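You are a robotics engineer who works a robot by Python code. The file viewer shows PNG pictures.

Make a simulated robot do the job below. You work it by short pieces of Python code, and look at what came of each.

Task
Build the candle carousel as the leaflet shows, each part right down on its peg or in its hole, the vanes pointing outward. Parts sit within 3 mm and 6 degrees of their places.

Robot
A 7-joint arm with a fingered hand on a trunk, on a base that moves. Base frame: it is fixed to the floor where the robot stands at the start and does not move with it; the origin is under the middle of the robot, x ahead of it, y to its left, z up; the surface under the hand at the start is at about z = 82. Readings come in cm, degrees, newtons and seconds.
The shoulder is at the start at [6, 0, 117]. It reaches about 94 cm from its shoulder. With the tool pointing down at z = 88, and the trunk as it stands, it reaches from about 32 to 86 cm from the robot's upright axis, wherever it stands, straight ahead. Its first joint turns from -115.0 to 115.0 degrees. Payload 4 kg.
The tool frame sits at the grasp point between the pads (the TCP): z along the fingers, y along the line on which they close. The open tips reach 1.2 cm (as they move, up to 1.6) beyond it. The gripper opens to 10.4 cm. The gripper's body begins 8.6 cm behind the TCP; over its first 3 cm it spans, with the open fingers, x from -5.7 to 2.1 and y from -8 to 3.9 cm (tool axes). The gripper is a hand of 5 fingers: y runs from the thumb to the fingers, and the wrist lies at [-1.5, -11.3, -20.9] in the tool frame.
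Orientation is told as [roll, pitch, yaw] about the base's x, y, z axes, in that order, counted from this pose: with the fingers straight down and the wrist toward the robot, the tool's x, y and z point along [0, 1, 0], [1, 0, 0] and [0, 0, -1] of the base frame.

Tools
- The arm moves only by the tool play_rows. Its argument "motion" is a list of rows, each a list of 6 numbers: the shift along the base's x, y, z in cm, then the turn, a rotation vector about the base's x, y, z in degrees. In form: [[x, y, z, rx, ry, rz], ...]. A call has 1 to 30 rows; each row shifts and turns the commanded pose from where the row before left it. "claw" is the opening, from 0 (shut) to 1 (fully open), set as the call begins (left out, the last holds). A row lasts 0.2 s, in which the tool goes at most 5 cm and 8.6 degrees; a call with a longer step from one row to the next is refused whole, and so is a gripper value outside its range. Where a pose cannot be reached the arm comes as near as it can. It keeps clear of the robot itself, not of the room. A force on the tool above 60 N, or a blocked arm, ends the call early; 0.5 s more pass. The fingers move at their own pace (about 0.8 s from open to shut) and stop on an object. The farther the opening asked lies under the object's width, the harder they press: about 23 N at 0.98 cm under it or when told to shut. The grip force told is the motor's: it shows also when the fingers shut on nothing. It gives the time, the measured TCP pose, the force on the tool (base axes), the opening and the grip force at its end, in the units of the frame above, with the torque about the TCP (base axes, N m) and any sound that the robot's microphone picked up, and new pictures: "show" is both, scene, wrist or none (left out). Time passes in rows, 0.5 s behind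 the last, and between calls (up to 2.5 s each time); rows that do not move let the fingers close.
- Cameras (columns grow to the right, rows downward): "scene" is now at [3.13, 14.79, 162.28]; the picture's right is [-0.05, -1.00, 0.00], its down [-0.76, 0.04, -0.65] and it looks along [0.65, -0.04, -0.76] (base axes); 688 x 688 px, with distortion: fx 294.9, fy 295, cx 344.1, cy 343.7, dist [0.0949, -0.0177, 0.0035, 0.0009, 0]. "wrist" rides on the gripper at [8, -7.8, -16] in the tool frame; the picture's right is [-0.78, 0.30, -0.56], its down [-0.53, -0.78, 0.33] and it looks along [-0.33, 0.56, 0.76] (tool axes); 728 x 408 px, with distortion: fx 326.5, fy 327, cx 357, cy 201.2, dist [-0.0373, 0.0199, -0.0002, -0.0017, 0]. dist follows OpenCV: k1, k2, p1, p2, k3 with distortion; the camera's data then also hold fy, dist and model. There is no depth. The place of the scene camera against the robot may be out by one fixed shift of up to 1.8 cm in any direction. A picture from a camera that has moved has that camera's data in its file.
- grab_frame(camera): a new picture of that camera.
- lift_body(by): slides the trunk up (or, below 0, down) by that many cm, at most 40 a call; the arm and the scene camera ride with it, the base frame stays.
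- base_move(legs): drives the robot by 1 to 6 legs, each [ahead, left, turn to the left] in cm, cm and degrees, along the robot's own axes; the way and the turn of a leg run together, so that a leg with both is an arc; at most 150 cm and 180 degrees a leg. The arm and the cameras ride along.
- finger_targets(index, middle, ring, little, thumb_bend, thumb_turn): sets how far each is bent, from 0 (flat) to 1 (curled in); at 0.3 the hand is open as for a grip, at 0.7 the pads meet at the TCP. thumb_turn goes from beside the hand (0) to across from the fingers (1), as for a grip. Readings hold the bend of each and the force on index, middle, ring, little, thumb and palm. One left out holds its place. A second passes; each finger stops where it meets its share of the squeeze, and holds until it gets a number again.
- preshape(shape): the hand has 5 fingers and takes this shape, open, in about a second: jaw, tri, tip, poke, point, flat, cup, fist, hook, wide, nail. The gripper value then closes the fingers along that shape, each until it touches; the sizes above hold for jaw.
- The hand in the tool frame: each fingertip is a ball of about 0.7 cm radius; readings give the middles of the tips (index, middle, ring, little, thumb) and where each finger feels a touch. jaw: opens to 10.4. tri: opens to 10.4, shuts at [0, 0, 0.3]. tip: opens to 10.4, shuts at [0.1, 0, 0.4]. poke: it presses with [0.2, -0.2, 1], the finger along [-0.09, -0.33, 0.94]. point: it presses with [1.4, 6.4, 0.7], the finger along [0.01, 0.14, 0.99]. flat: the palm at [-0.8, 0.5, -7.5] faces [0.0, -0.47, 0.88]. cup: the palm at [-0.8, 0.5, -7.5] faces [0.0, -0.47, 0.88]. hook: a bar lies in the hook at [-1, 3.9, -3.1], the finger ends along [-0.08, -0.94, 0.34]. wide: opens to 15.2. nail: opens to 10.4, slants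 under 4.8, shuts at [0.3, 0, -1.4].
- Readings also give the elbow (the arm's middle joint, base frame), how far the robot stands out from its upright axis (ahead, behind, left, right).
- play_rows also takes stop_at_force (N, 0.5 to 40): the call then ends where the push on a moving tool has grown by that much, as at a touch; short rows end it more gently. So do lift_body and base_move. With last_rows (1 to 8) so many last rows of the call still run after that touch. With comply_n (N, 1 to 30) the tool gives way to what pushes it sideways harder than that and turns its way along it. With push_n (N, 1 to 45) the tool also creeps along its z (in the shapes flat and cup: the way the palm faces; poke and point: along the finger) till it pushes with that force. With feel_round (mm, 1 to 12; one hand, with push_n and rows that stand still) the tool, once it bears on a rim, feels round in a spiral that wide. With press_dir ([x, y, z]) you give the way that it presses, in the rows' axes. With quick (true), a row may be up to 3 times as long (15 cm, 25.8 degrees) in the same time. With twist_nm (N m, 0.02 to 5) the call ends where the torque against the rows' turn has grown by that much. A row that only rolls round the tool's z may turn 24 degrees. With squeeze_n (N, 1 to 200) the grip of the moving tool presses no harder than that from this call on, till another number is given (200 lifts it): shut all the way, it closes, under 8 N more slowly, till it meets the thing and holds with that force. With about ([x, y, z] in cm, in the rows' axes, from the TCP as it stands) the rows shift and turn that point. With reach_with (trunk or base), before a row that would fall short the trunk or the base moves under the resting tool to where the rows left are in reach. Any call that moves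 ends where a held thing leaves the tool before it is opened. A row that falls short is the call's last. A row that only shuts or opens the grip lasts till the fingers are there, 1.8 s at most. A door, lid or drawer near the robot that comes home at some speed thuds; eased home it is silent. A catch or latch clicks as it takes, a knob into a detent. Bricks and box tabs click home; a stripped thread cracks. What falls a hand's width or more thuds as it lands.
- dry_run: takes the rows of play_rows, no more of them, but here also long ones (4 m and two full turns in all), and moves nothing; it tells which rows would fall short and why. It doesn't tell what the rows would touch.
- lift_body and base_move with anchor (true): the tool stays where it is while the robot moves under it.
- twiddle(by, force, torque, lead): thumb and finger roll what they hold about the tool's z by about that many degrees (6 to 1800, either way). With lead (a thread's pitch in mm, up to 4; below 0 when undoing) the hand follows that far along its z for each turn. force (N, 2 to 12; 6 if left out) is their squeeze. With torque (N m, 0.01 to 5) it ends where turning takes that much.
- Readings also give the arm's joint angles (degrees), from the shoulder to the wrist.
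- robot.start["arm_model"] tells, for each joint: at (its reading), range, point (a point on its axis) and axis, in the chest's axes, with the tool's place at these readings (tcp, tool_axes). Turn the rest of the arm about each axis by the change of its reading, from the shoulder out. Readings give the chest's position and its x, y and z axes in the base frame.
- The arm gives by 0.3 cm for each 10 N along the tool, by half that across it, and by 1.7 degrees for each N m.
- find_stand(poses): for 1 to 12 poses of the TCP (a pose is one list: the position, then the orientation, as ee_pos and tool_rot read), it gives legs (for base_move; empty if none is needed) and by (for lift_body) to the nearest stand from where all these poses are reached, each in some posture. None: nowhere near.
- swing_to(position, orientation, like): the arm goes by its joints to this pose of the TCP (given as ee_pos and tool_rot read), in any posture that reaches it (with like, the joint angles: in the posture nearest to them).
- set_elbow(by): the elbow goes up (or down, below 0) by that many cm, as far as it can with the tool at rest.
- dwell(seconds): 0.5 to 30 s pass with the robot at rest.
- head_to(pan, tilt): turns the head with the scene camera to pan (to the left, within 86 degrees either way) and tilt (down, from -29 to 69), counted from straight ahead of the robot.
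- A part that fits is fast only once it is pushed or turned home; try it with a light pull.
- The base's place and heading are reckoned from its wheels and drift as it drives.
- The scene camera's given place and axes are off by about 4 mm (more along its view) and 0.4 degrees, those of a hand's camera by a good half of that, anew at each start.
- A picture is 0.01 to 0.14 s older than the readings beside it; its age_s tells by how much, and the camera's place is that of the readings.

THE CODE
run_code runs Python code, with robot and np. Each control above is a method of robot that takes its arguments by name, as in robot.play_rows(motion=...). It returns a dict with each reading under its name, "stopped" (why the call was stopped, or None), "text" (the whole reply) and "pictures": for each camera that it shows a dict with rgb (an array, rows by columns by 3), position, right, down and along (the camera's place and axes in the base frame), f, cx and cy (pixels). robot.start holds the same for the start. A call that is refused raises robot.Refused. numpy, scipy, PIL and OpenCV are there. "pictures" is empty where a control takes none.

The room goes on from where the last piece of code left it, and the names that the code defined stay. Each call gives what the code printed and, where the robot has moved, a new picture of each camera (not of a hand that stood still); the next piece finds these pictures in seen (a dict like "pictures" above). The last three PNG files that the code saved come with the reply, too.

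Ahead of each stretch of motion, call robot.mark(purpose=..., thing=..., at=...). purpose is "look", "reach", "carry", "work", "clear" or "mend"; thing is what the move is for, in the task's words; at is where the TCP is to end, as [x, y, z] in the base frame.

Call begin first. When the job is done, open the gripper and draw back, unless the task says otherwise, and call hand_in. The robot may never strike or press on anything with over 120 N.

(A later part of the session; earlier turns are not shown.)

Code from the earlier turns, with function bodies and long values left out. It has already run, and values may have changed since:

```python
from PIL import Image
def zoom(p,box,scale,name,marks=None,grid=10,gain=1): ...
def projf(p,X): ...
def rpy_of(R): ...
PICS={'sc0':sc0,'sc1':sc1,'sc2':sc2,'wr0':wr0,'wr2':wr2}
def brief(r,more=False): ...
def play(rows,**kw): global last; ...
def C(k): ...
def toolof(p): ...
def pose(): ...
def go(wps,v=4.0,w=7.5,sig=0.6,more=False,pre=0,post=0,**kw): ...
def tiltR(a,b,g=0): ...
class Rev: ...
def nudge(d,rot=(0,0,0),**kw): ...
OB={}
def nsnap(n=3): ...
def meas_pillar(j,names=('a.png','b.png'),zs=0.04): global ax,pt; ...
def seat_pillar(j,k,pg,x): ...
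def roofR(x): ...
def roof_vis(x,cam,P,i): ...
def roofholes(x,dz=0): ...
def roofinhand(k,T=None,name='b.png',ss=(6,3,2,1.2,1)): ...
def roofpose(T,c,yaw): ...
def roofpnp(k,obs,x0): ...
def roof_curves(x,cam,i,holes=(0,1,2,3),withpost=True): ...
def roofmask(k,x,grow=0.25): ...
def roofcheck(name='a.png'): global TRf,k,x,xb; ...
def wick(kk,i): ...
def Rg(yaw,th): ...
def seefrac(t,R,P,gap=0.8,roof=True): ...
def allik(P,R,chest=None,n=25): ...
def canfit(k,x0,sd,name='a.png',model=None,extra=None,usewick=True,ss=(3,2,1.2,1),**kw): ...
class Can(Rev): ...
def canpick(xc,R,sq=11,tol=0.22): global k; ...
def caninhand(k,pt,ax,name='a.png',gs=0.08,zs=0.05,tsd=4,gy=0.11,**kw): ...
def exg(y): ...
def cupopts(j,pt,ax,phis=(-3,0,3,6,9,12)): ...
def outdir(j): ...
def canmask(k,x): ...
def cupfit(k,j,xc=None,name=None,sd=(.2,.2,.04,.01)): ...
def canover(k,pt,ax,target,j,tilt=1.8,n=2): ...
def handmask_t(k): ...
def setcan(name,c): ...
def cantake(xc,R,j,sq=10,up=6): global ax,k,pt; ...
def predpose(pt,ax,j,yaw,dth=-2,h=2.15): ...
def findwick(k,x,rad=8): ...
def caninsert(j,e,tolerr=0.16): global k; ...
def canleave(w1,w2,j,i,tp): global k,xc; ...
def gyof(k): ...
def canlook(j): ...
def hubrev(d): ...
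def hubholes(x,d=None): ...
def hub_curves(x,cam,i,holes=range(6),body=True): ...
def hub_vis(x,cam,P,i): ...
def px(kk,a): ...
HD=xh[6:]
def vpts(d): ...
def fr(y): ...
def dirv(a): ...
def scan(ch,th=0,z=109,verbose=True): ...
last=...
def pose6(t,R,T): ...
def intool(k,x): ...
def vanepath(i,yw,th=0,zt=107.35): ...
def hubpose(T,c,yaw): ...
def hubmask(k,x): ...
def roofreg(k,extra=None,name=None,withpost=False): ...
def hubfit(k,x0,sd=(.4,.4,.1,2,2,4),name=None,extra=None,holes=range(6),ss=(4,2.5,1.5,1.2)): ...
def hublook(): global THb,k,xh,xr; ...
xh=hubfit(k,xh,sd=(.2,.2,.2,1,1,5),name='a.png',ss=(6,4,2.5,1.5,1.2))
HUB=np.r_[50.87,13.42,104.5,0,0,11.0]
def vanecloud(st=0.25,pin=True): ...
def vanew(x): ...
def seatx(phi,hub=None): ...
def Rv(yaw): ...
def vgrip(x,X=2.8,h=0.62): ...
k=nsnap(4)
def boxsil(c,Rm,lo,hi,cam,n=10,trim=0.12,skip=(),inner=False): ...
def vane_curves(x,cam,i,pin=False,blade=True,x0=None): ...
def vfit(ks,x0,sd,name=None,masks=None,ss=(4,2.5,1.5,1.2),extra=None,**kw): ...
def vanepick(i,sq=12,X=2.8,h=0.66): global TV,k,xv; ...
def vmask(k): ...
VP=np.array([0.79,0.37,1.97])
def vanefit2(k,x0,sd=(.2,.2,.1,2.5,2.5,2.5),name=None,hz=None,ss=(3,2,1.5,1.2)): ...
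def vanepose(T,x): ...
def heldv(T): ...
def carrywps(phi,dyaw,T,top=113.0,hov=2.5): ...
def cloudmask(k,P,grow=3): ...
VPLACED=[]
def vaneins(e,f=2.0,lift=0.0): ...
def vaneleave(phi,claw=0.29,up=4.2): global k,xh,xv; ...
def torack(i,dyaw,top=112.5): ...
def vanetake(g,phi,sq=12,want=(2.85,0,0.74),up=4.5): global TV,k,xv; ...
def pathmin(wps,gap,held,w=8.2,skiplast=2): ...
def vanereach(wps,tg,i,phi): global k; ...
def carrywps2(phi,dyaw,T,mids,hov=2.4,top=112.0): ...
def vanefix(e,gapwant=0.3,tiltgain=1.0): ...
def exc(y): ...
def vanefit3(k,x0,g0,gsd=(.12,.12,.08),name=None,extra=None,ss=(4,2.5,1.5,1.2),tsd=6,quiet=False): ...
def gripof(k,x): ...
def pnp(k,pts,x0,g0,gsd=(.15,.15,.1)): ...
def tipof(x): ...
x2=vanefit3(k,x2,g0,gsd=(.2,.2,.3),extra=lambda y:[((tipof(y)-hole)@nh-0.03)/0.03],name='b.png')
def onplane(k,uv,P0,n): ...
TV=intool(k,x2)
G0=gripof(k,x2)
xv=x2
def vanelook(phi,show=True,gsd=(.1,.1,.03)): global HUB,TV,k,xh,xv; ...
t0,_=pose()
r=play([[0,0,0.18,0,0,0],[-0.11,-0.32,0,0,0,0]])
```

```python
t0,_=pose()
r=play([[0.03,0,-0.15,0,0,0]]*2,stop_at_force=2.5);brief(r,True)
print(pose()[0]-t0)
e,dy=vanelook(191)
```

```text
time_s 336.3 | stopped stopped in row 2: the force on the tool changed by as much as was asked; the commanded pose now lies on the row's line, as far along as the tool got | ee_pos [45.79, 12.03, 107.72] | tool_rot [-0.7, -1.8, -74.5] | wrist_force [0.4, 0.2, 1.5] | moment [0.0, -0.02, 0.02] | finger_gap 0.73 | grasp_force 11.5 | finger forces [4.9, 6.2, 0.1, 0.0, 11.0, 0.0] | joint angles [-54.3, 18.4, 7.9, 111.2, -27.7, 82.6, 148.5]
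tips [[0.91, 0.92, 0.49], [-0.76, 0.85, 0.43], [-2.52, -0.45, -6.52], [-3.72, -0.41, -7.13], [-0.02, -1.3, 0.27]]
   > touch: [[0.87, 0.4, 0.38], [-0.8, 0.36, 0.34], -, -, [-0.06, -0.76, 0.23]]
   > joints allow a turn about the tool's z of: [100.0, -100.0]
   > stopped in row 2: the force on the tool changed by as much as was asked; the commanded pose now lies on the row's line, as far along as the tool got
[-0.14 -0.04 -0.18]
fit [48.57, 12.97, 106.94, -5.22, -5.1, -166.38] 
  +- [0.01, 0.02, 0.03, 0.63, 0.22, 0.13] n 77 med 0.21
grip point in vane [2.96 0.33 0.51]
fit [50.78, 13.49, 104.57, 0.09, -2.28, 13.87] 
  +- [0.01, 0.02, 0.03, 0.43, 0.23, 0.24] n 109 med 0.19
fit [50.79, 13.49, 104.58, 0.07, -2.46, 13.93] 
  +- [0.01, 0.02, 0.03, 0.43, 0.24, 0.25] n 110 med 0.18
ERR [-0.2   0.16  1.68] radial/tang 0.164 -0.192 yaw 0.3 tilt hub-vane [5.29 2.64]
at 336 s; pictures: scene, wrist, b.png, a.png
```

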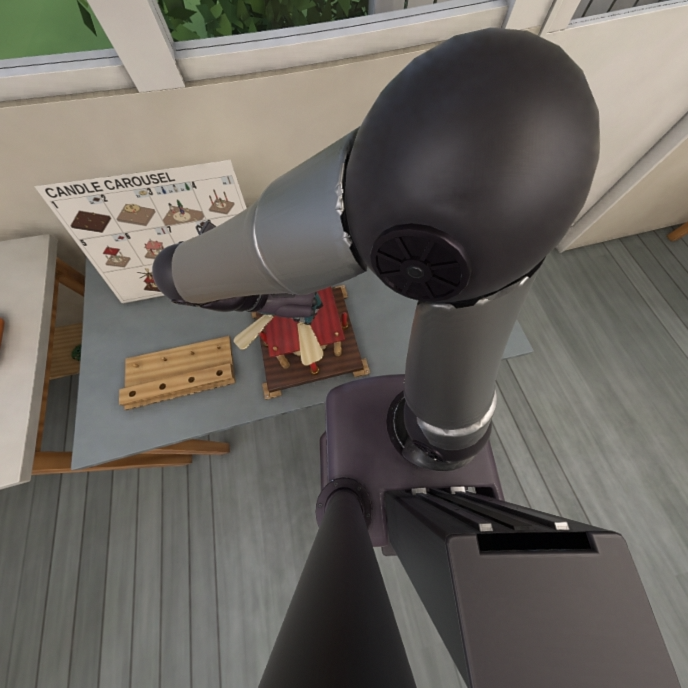

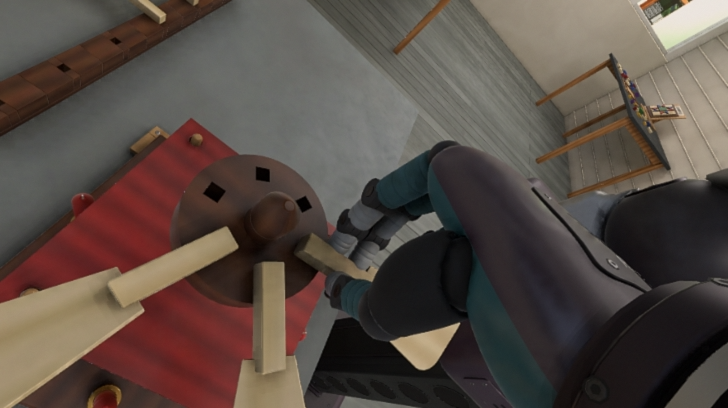

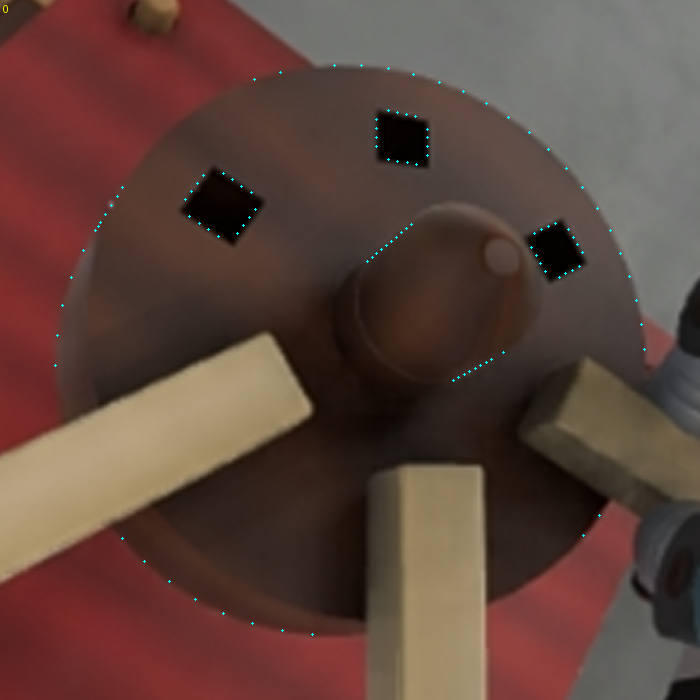

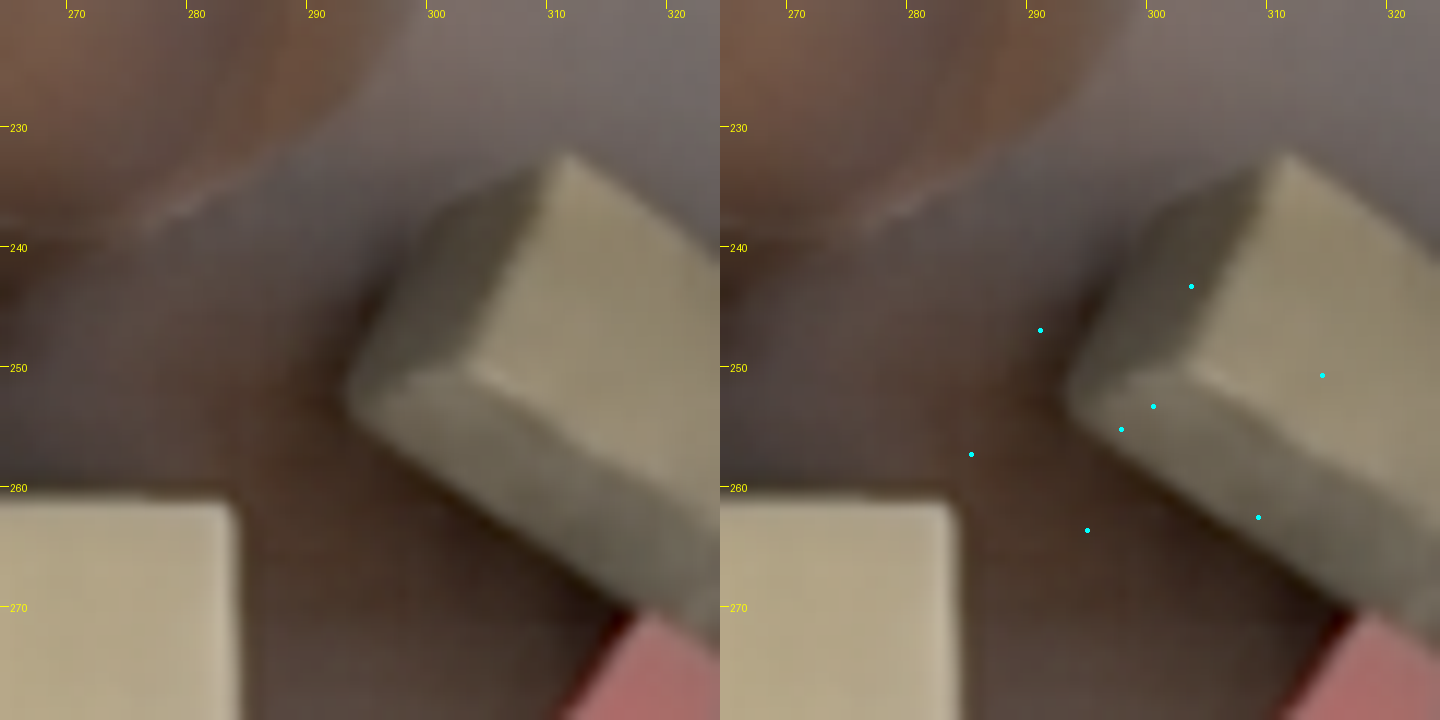

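```python
vaneleave(191,up=4.8)
```

```text
time_s 339.0 | stopped None | ee_pos [45.69, 12.15, 112.44] | tool_rot [-0.7, -1.8, -74.5] | wrist_force [0.1, 0.1, -0.4] | moment [0.0, 0.0, 0.03] | finger_gap 3.1 | grasp_force 0.0 | finger forces [0.0, 0.1, 0.0, 0.0, 0.1, 0.0] | joint angles [-54.1, 13.8, 8.0, 107.8, -26.9, 89.5, 144.5]
   > joints allow a turn about the tool's z of: [100.0, -170.0]
fit [51.0, 13.41, 104.72, -0.68, -2.43, 14.47] 
  +- [0.01, 0.02, 0.04, 0.48, 0.27, 0.25] n 110 med 0.18
fit [48.6, 12.75, 106.76, -1.62, -3.87, 193.78] 
  +- [0.04, 0.08, 0.19, 1.14, 0.75, 0.24] n 69 med 0.08
pin top - hole [-0.17 -0.12 -0.06] yaw off -0.6907849867606615
at 339 s; pictures: scene, wrist, a.png, c.png
```

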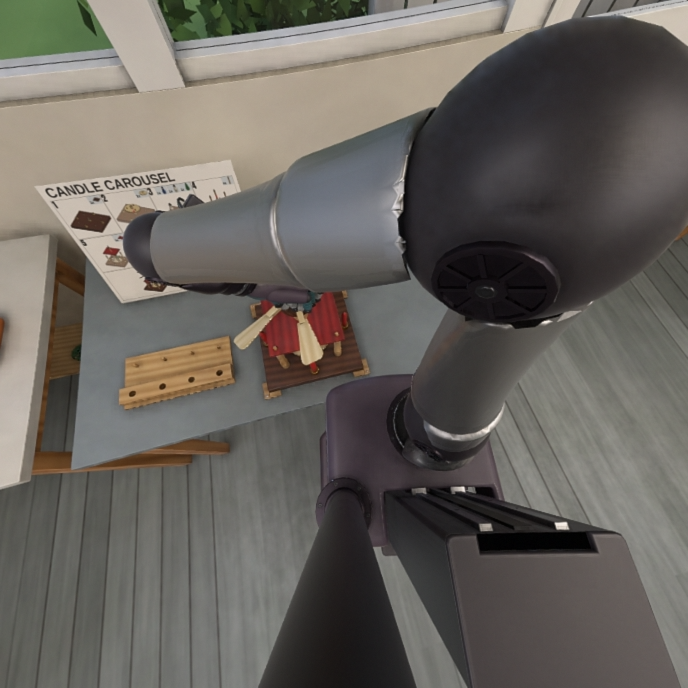

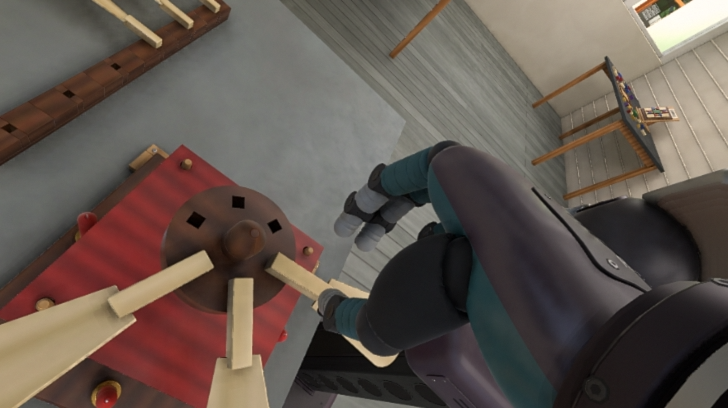

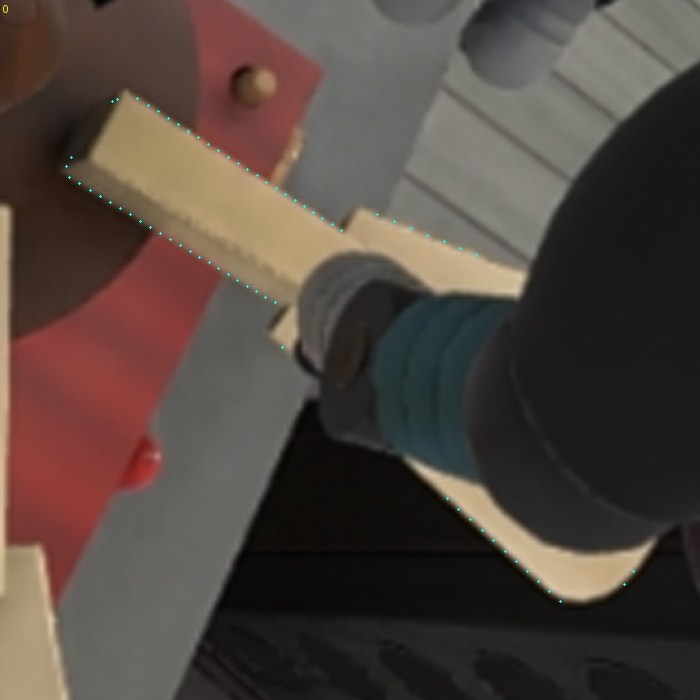

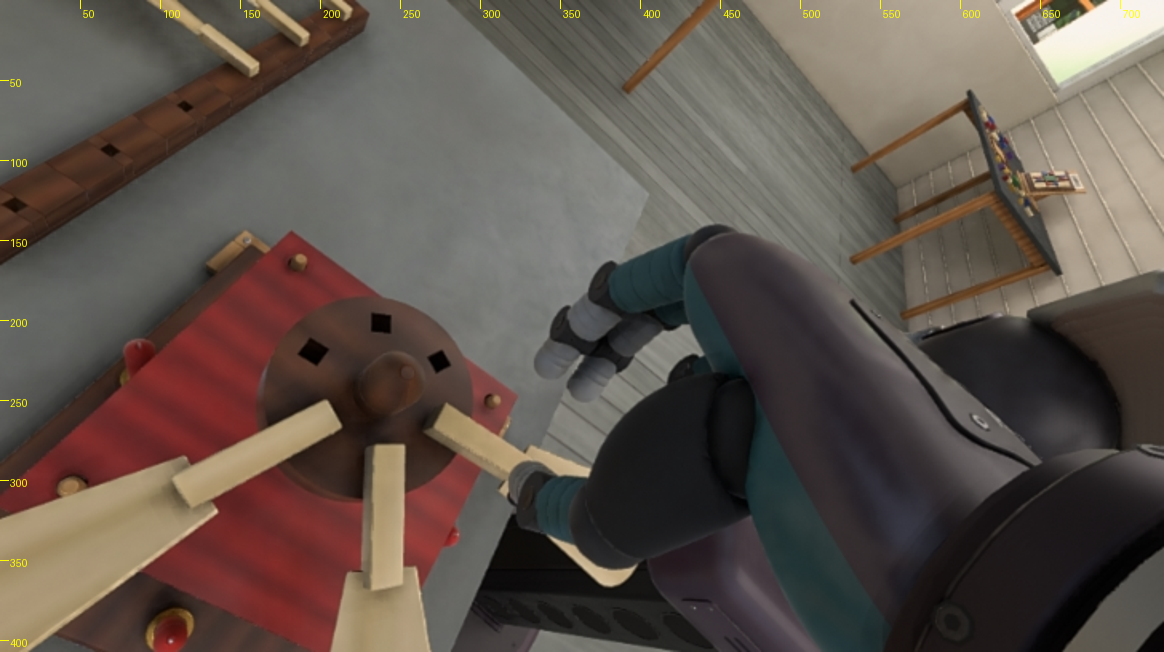

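```python
print(pose()[0],list(OB.keys()))
wps,tg=torack(3,176,top=114)
wps[0]=(wps[0][0]+np.array([-3,-1,0]),wps[0][1],wps[0][2])
for w in wps: print(w[0],rpy_of(w[1]))
m,ok=pathmin(wps,3.0,None,skiplast=1);print(m,ok)
```

```text
[ 45.96  12.02 112.47] ['leaflet', 'blue', 'boss', 'block', 'snow', 'tree', 'P2', 'P3', 'P0', 'P1', 'roof', 'post', 'base', 'table', 'cR', 'cF', 'cL', 'cN', 'hub', 'v3', 'v4', 'v5', 'rack', 's71', 's131', 's191']
[ 56.45   3.59 114.  ] [-0.61 -1.93 -4.03]
[ 72.6   -2.65 104.  ] [ 5.   -2.19 56.79]
[81.47 -7.54 93.88] [  5.    -2.19 100.79]
[81.47 -7.54 88.68] [  5.    -2.19 100.79]
rows 27 {'hub': (3.64, 3), 's131': (4.35, 0), 's191': (3.69, 1), 'v3': (2.34, 25), 'rack': (3.13, 25), 'v4': (4.02, 25)} every row is in reach
2.34 True
at 339 s; pictures: scene, wrist
```

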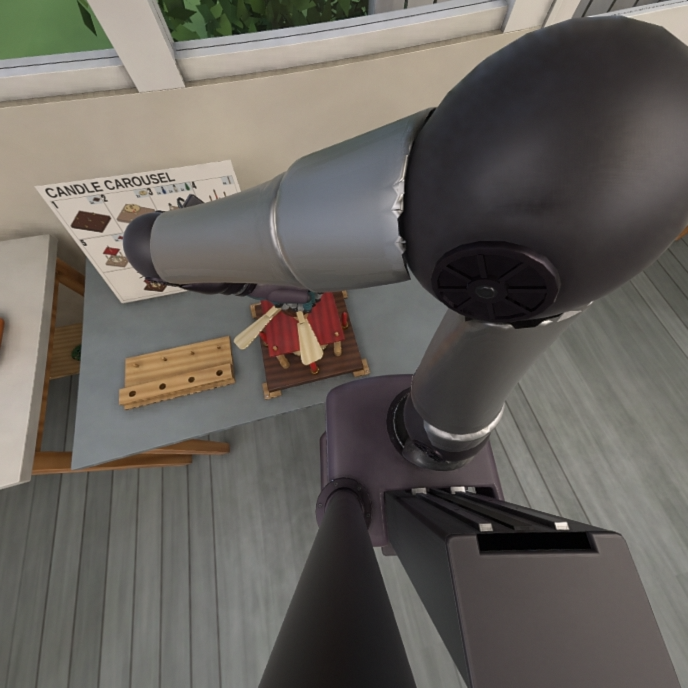

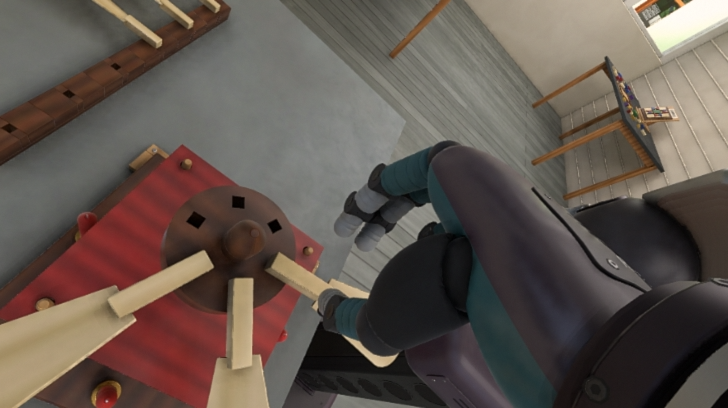

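```python
robot.mark(purpose="reach",thing="vane",at=tg.round(1).tolist())
r=go(wps,w=8.2)
if not r['stopped']:
    k=nsnap(3);g=vanepick(3,X=2.87,h=0.66)
```

```text
time_s 345.6 | stopped None | ee_pos [81.43, -7.56, 88.59] | tool_rot [5.1, -2.1, 100.5] | wrist_force [0.2, 0.0, 1.2] | moment [0.0, 0.01, 0.0] | finger_gap 3.1 | grasp_force 0.1 | finger forces [0.1, 0.0, 0.0, 0.0, 0.0, 0.1] | joint angles [3.6, 75.8, -11.4, 43.8, 46.2, 84.2, -121.9]
   > joints allow a turn about the tool's z of: [240.0, -30.0]
   true [81.45 -7.7  88.46] [  5.18  -2.04 100.48]
fit [78.62, -8.22, 84.74, 0.5, 1.68, 10.69] 
  +- [0.01, 0.03, 0.07, 0.6, 0.29, 0.17] n 67 med 0.13
time_s 346.8 | stopped None | ee_pos [81.35, -7.38, 86.15] | tool_rot [5.1, -2.1, 100.5] | wrist_force [0.0, -0.3, 0.6] | moment [0.03, 0.01, 0.0] | finger_gap 3.1 | grasp_force 0.1 | finger forces [0.1, 0.0, 0.0, 0.0, 0.0, 0.1] | joint angles [3.8, 78.6, -10.8, 42.6, 46.1, 82.7, -122.5]
   > joints allow a turn about the tool's z of: [110.0, -30.0]
   true [81.47 -7.4  86.15] [  5.14  -1.98 100.53]
fit [78.72, -7.99, 84.76, 0.96, 1.3, 10.49] 
  +- [0.02, 0.04, 0.08, 0.57, 0.31, 0.17] n 74 med 0.10
grip point in vane [2.76 0.12 1.08] force [0.0, -0.3, 0.6] [0.1, 0.0, 0.0, 0.0, 0.0, 0.1]
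at 347 s; pictures: scene, wrist, a.png
```

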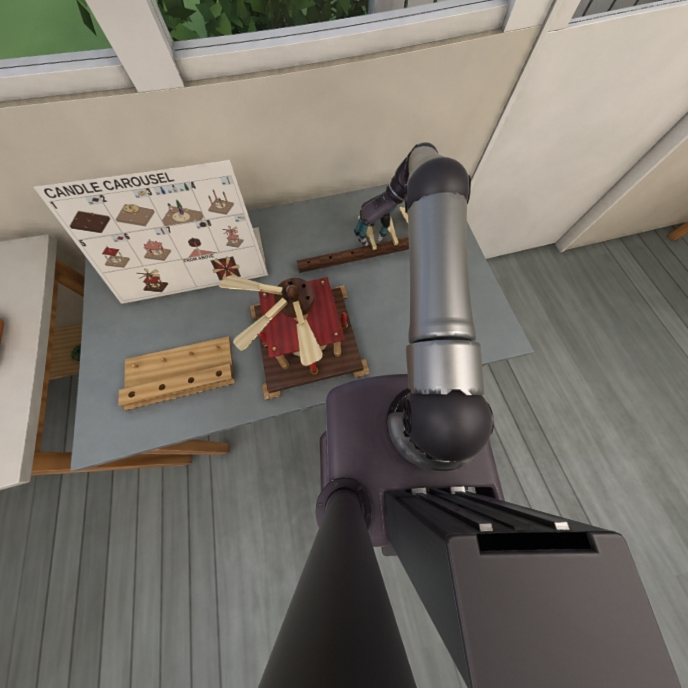

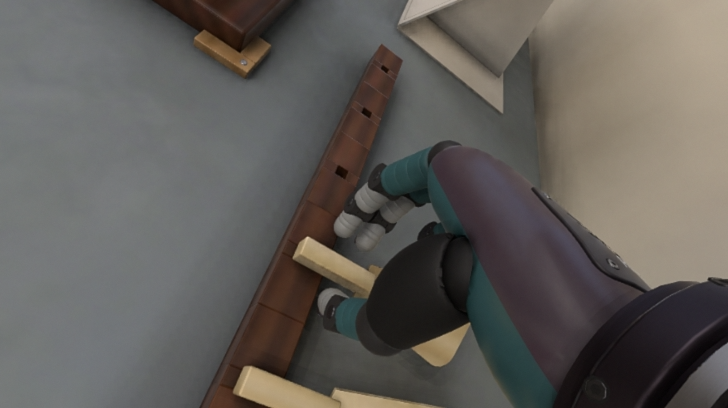

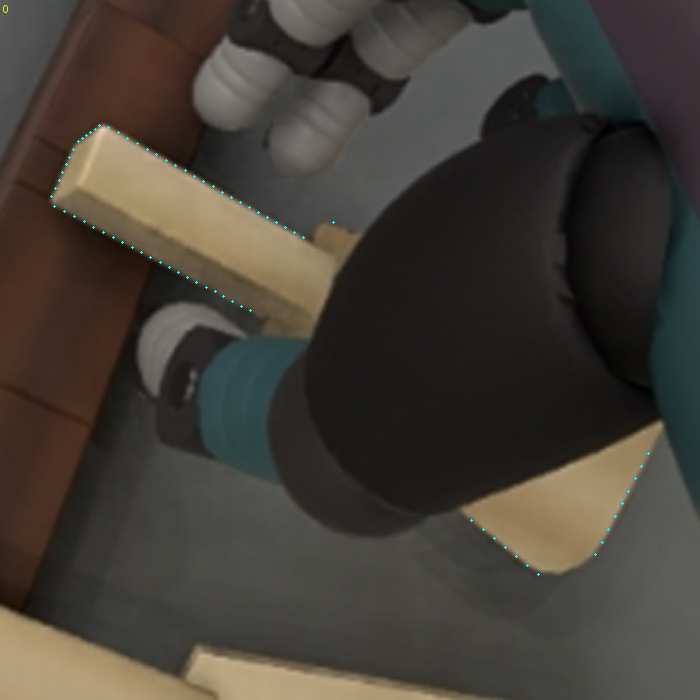

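```python
d=tiltR(xv[3],xv[4],xv[5])@(np.array((2.87,0,0.68))-g)
nudge(d)
k=nsnap(3);xv=vfit(k,xv,[.25,.25,.1,.7,.7,1],name='a.png',ss=(5,3,1.5,1.2))
g=gripof(k,xv);TV=intool(k,xv);print(g,last['wrist_force'],last['finger forces'])
```

```text
nudge asked [ 0.12 -0.09 -0.4 ] moved [ 0.11 -0.26 -0.5 ] [  5.16  -2.03 100.46] [-0.8, -0.1, 0.4]
fit [78.72, -8.2, 84.69, 1.22, 1.5, 10.45] 
  +- [0.01, 0.04, 0.08, 0.59, 0.31, 0.17] n 73 med 0.11
[2.87 0.04 0.66] [-0.8, -0.1, 0.4] [0.0, 0.0, 0.1, 0.1, 0.0, 0.0]
at 348 s; pictures: scene, wrist, a.png
```

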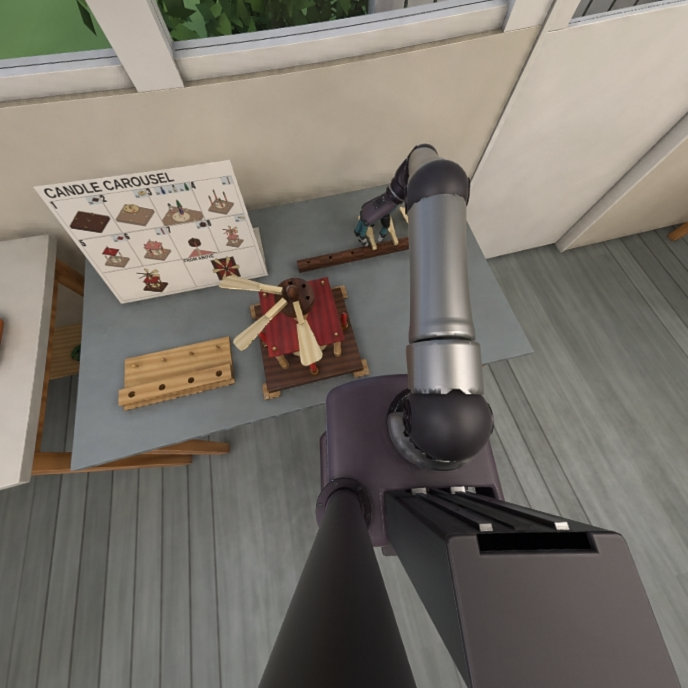

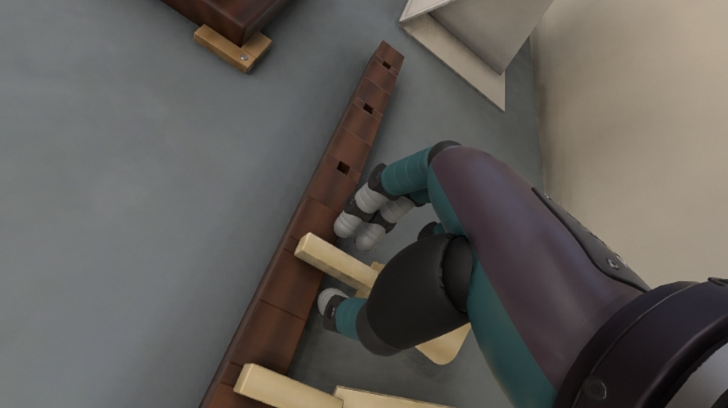

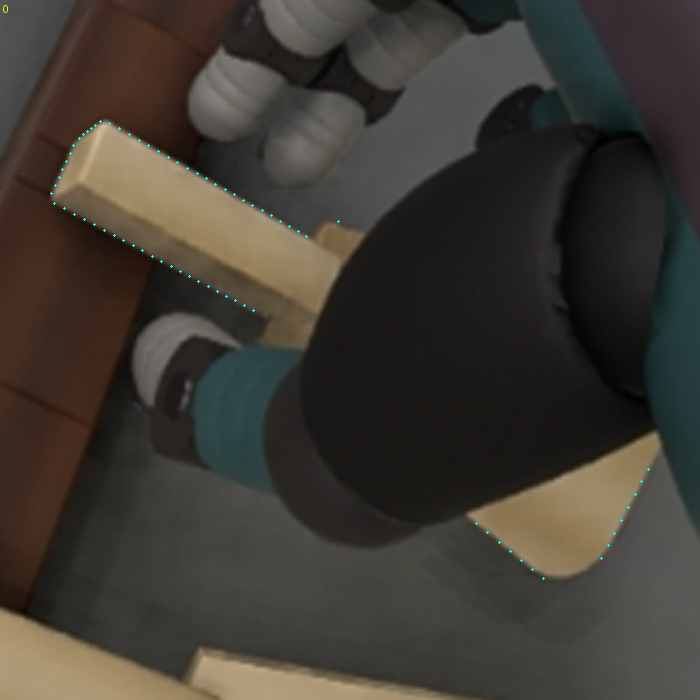

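```python
vanetake(g,251,want=tuple(g))
OB.pop('v3');print(TV[0],rpy_of(pose()[1]))
```

```text
time_s 349.2 | stopped None | ee_pos [81.42, -7.54, 85.7] | tool_rot [5.1, -2.2, 100.5] | wrist_force [-0.8, 1.8, 2.0] | moment [0.01, 0.02, 0.02] | finger_gap 0.59 | grasp_force 11.7 | finger forces [7.2, 6.8, 0.0, 0.0, 11.2, 0.0] | joint angles [4.0, 79.3, -10.6, 41.7, 46.1, 82.9, -122.4]
tips [[0.96, 0.91, 0.34], [-0.92, 0.76, 0.37], [-2.5, -0.72, -5.93], [-3.56, -0.86, -6.4], [0.01, -1.39, 0.32]]
   > mean force: [-0.3, 0.82, 1.59]
   > touch: [[0.85, 0.59, 0.56], [-0.86, 0.32, 0.43], -, -, [-0.01, -0.81, 0.23]]
   > joints allow a turn about the tool's z of: [110.0, -30.0]
   true [81.55 -7.67 85.67] [  5.18  -2.11 100.45]
time_s 350.7 | stopped None | ee_pos [81.33, -7.73, 90.17] | tool_rot [5.3, -1.9, 100.5] | wrist_force [-0.2, -0.7, -0.6] | moment [0.0, 0.0, 0.0] | finger_gap 0.44 | grasp_force 11.8 | finger forces [5.0, 8.0, 0.1, 0.0, 13.1, 0.2] | joint angles [3.9, 73.8, -10.4, 45.0, 45.0, 84.6, -121.2]
tips [[0.81, 1.0, 0.41], [-0.83, 0.74, 0.57], [-2.5, -0.53, -6.51], [-3.69, -0.6, -6.97], [0.01, -1.39, 0.32]]
   > touch: [[0.79, 0.41, 0.39], [-0.83, 0.33, 0.48], -, -, [0.0, -0.79, 0.34]]
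   > joints allow a turn about the tool's z of: [240.0, -30.0]
   true [81.33 -7.75 90.1 ] [  5.19  -1.95 100.48]
fit [78.44, -8.43, 89.1, 2.19, 1.15, 9.36] 
  +- [0.02, 0.05, 0.11, 1.61, 0.61, 0.23] n 37 med 0.09
fit [78.46, -8.42, 89.06, 1.94, 0.72, 9.22] 
  +- [0.01, 0.03, 0.07, 0.45, 0.36, 0.18] n 72 med 0.19
grip point in vane [2.91 0.23 0.7 ]
[ 2.84 -0.17  1.3 ] [  5.19  -1.95 100.48]
at 351 s; pictures: scene, wrist, a.png
```

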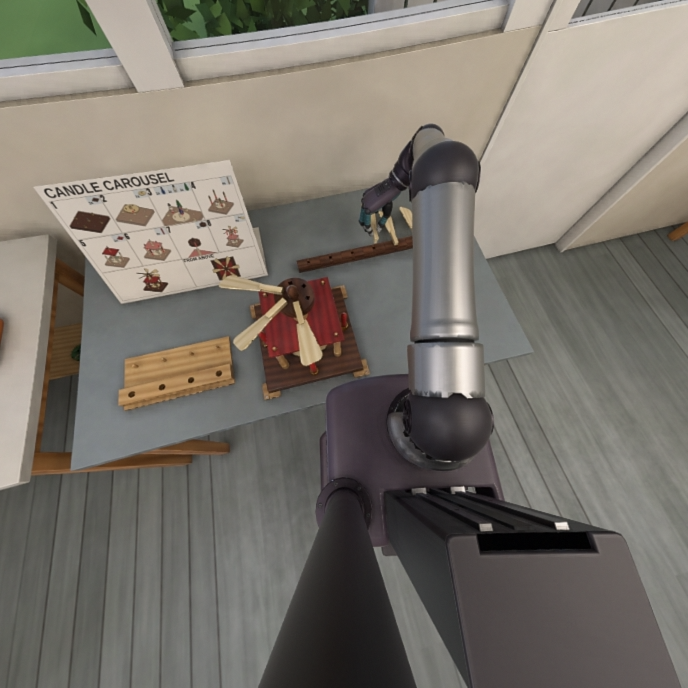

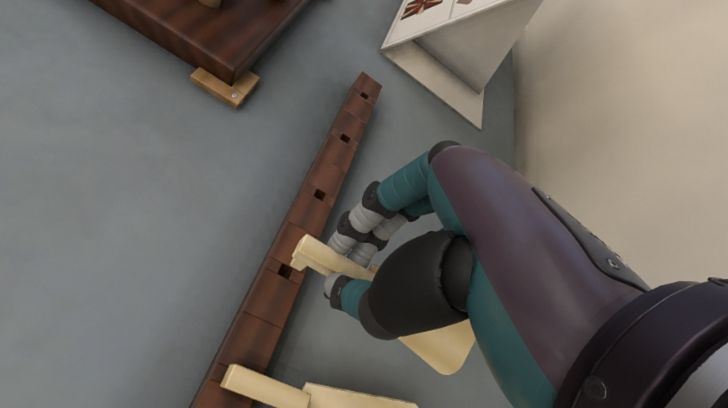

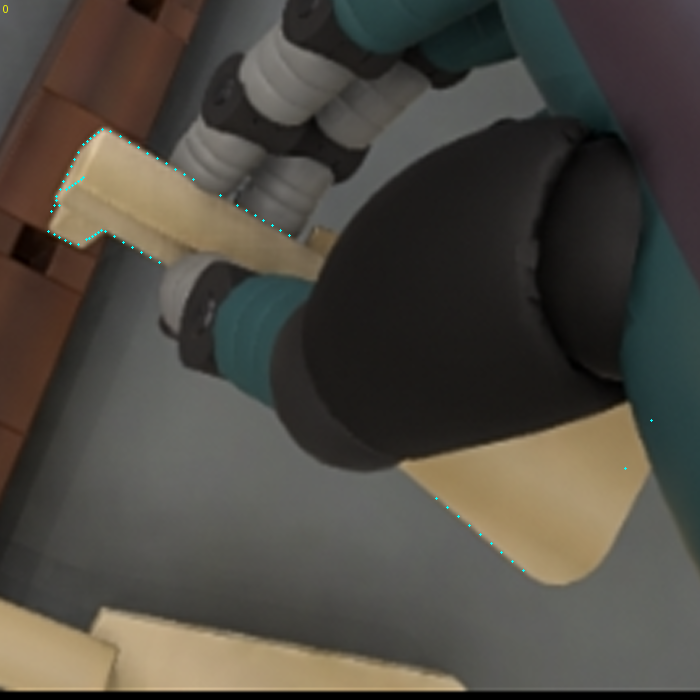

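```python
G0=gripof(k,xv);print(G0)
wps,tg,Rp=carrywps2(251,-116,TV,[((75,-4.5,101),.25),((61,2.5,111),.65)],top=112.3)
for w in wps: print(w[0],rpy_of(w[1]))
m,ok=pathmin(wps,0.7,heldv(TV),skiplast=3);print(m,ok)
```

```text
[2.91 0.23 0.7 ]
[ 75.   -4.5 101. ] [ 5.19 -1.95 71.48]
[ 61.    2.5 111. ] [ 4.83  0.09 26.33]
[ 49.72   8.4  112.3 ] [  4.83   0.09 -14.27]
[ 49.72   8.4  110.12] [  4.83   0.09 -14.27]
rows 19 {'table': (4.97, 0), 'v4': (2.12, 0), 'rack': (2.3, 0), 'hub': (1.55, 15), 'post': (2.78, 15), 's71': (4.89, 15), 's191': (2.19, 15), 's131': (4.1, 15)} every row is in reach
1.55 True
at 351 s; pictures: scene, wrist
```

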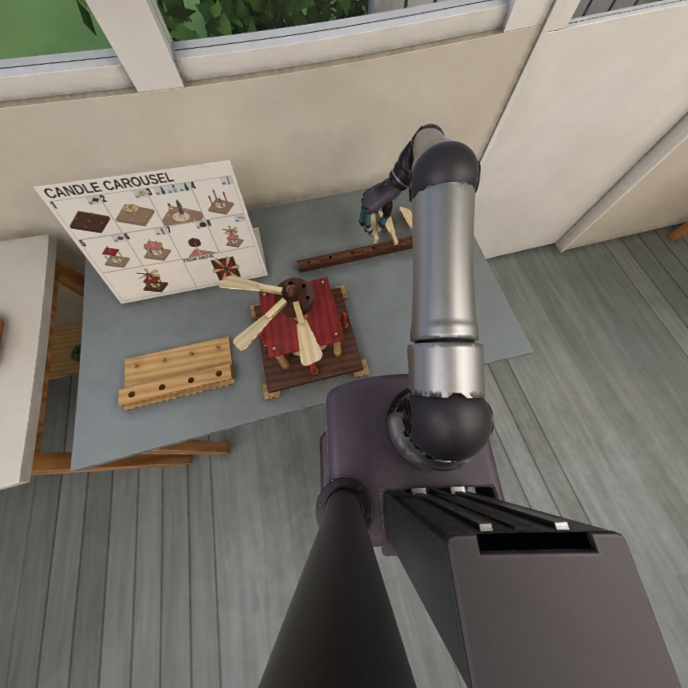

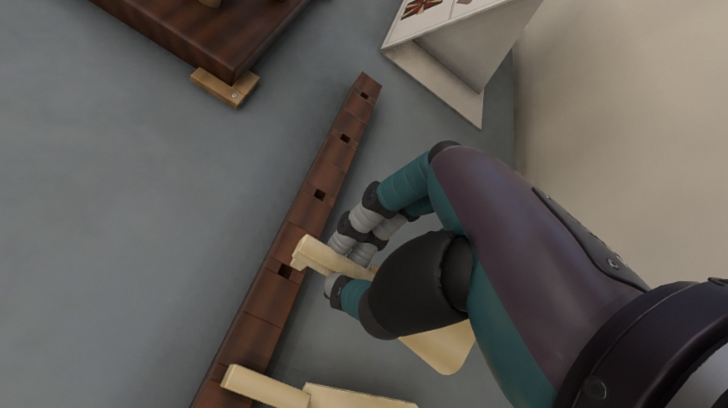

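```python
wps,tg,Rp=carrywps2(251,-116,TV,[((75,-4.5,101),.25),((61,2.5,111),.65)],top=112.3,hov=2.5)
r=go(wps,w=8.2,more=True)
e,dy=vanelook(251)
```

```text
time_s 356.0 | stopped None | ee_pos [49.82, 8.61, 110.25] | tool_rot [4.5, 0.0, -13.9] | wrist_force [-1.9, 0.3, 0.3] | moment [0.0, -0.03, -0.02] | finger_gap 0.48 | grasp_force 11.9 | finger forces [4.9, 6.5, 0.0, 0.0, 11.5, 0.0] | joint angles [-23.9, -7.7, 24.8, 133.8, -45.1, 40.5, 96.5]
tips [[0.91, 0.96, 0.44], [-0.82, 0.77, 0.39], [-2.54, -0.39, -6.57], [-3.69, -0.6, -6.97], [-0.11, -1.24, 0.24]]
   > touch: [[0.87, 0.38, 0.34], [-0.9, 0.29, 0.39], -, -, [-0.13, -0.87, 0.32]]
   > joints allow a turn about the tool's z of: [180.0, -30.0]
   true [ 50.     8.52 110.2 ] [  4.37  -0.02 -13.97]
fit [50.54, 11.35, 109.11, -0.5, 0.78, -106.76] 
  +- [0.02, 0.01, 0.04, 0.22, 0.42, 0.12] n 88 med 0.20
grip point in vane [2.85 0.29 0.7 ]
fit [50.97, 13.41, 104.51, -1.99, -1.39, 13.65] 
  +- [0.02, 0.01, 0.03, 0.34, 0.5, 0.22] n 96 med 0.19
fit [50.97, 13.4, 104.51, -2.2, -1.68, 13.67] 
  +- [0.02, 0.01, 0.04, 0.34, 0.51, 0.22] n 95 med 0.20
ERR [-0.23  0.03 -0.39] radial/tang 0.048 -0.223 yaw 0.4 tilt hub-vane [-1.69 -2.46]
at 356 s; pictures: scene, wrist, b.png, a.png
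```

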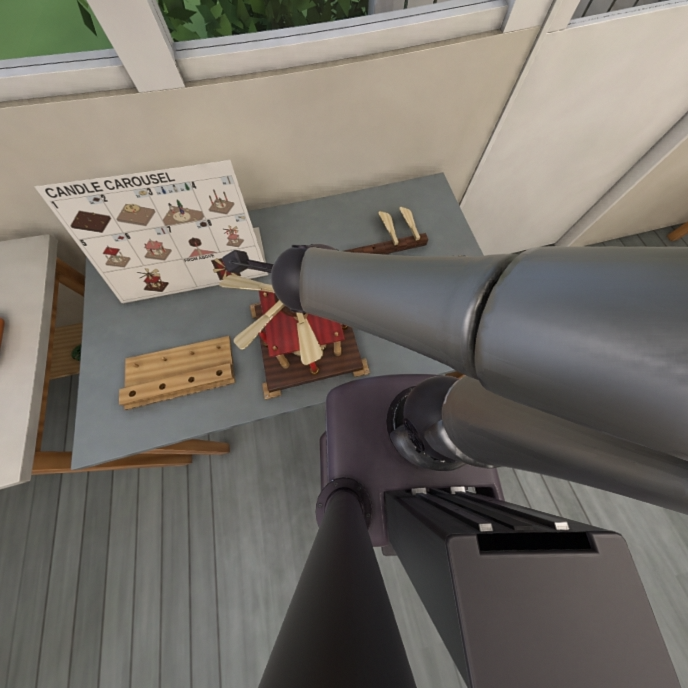

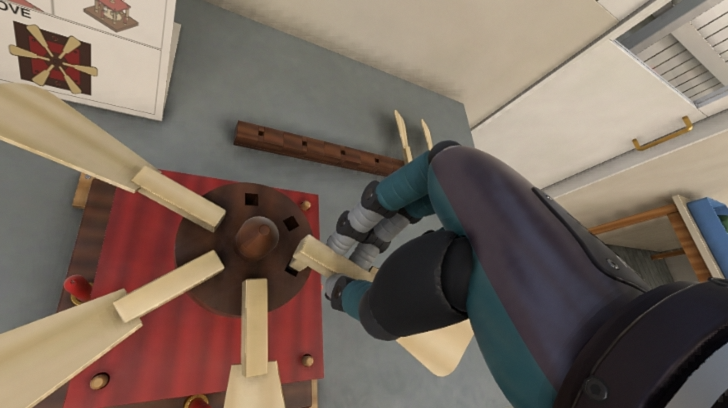

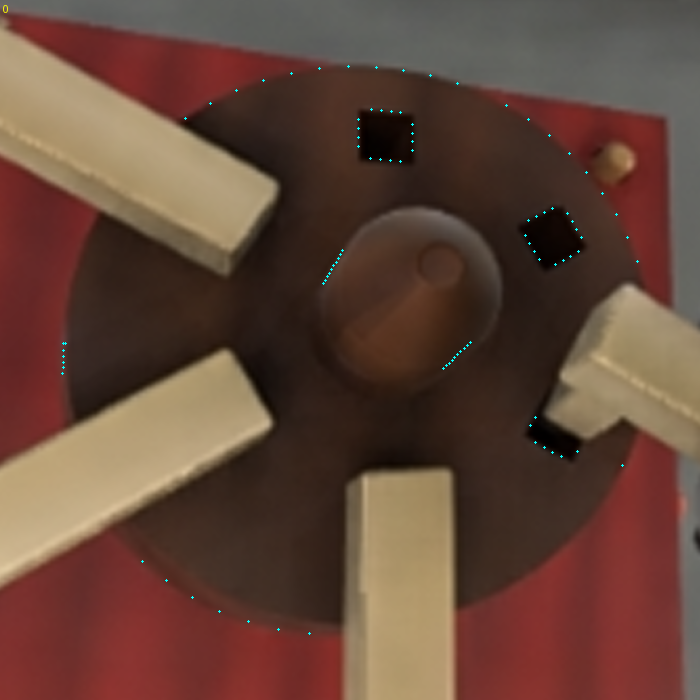

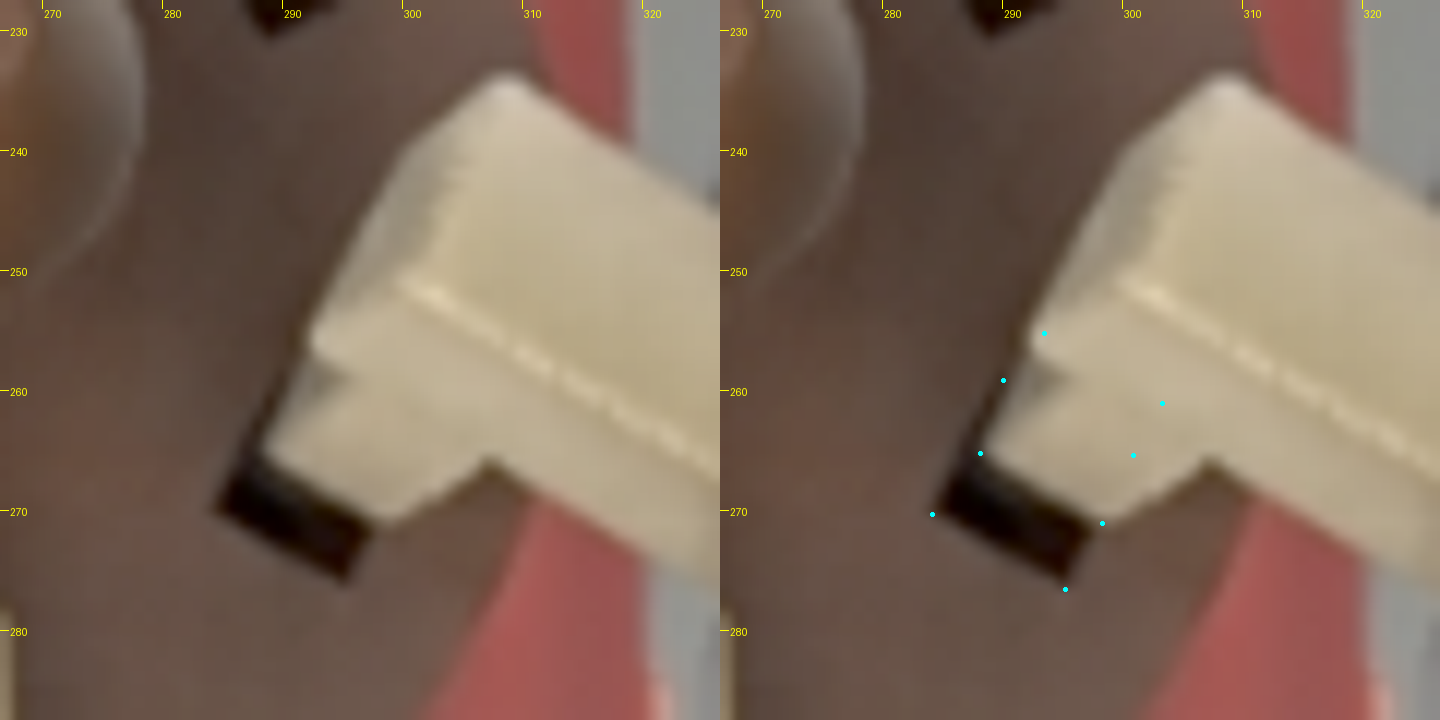

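```python
def biascorr(e,dl=0.15):
    tip=tipof(xv);o=C(k)['position'] if isinstance(C(k),dict) else None
    d=np.array(o)-tip;d=d/d[2]*dl
    return e-np.r_[d[:2],0]
ec=biascorr(e);print(ec)
vanefix(ec,0.1,0.6)
e,dy=vanelook(251);print(biascorr(e))
```

```text
[-0.18 -0.02 -0.39]
nudge asked [-0.26  0.03 -0.27] moved [-0.16  0.09 -0.17] [  4.23  -1.87 -13.99] [-0.7, 0.4, -0.1]
fit [50.42, 11.43, 108.92, -1.14, -1.02, -106.79] 
  +- [0.02, 0.01, 0.04, 0.22, 0.42, 0.12] n 88 med 0.19
grip point in vane [2.85 0.29 0.7 ]
fit [51.0, 13.46, 104.66, -1.77, -1.29, 13.52] 
  +- [0.02, 0.01, 0.03, 0.32, 0.58, 0.23] n 96 med 0.20
fit [51.01, 13.46, 104.65, -1.97, -1.84, 13.48] 
  +- [0.02, 0.01, 0.03, 0.34, 0.65, 0.24] n 94 med 0.19
ERR [-0.14  0.02 -0.08] radial/tang 0.027 -0.136 yaw 0.3 tilt hub-vane [-0.83 -0.81]
[-0.09 -0.03 -0.08]
at 357 s; pictures: scene, wrist, b.png, a.png
```

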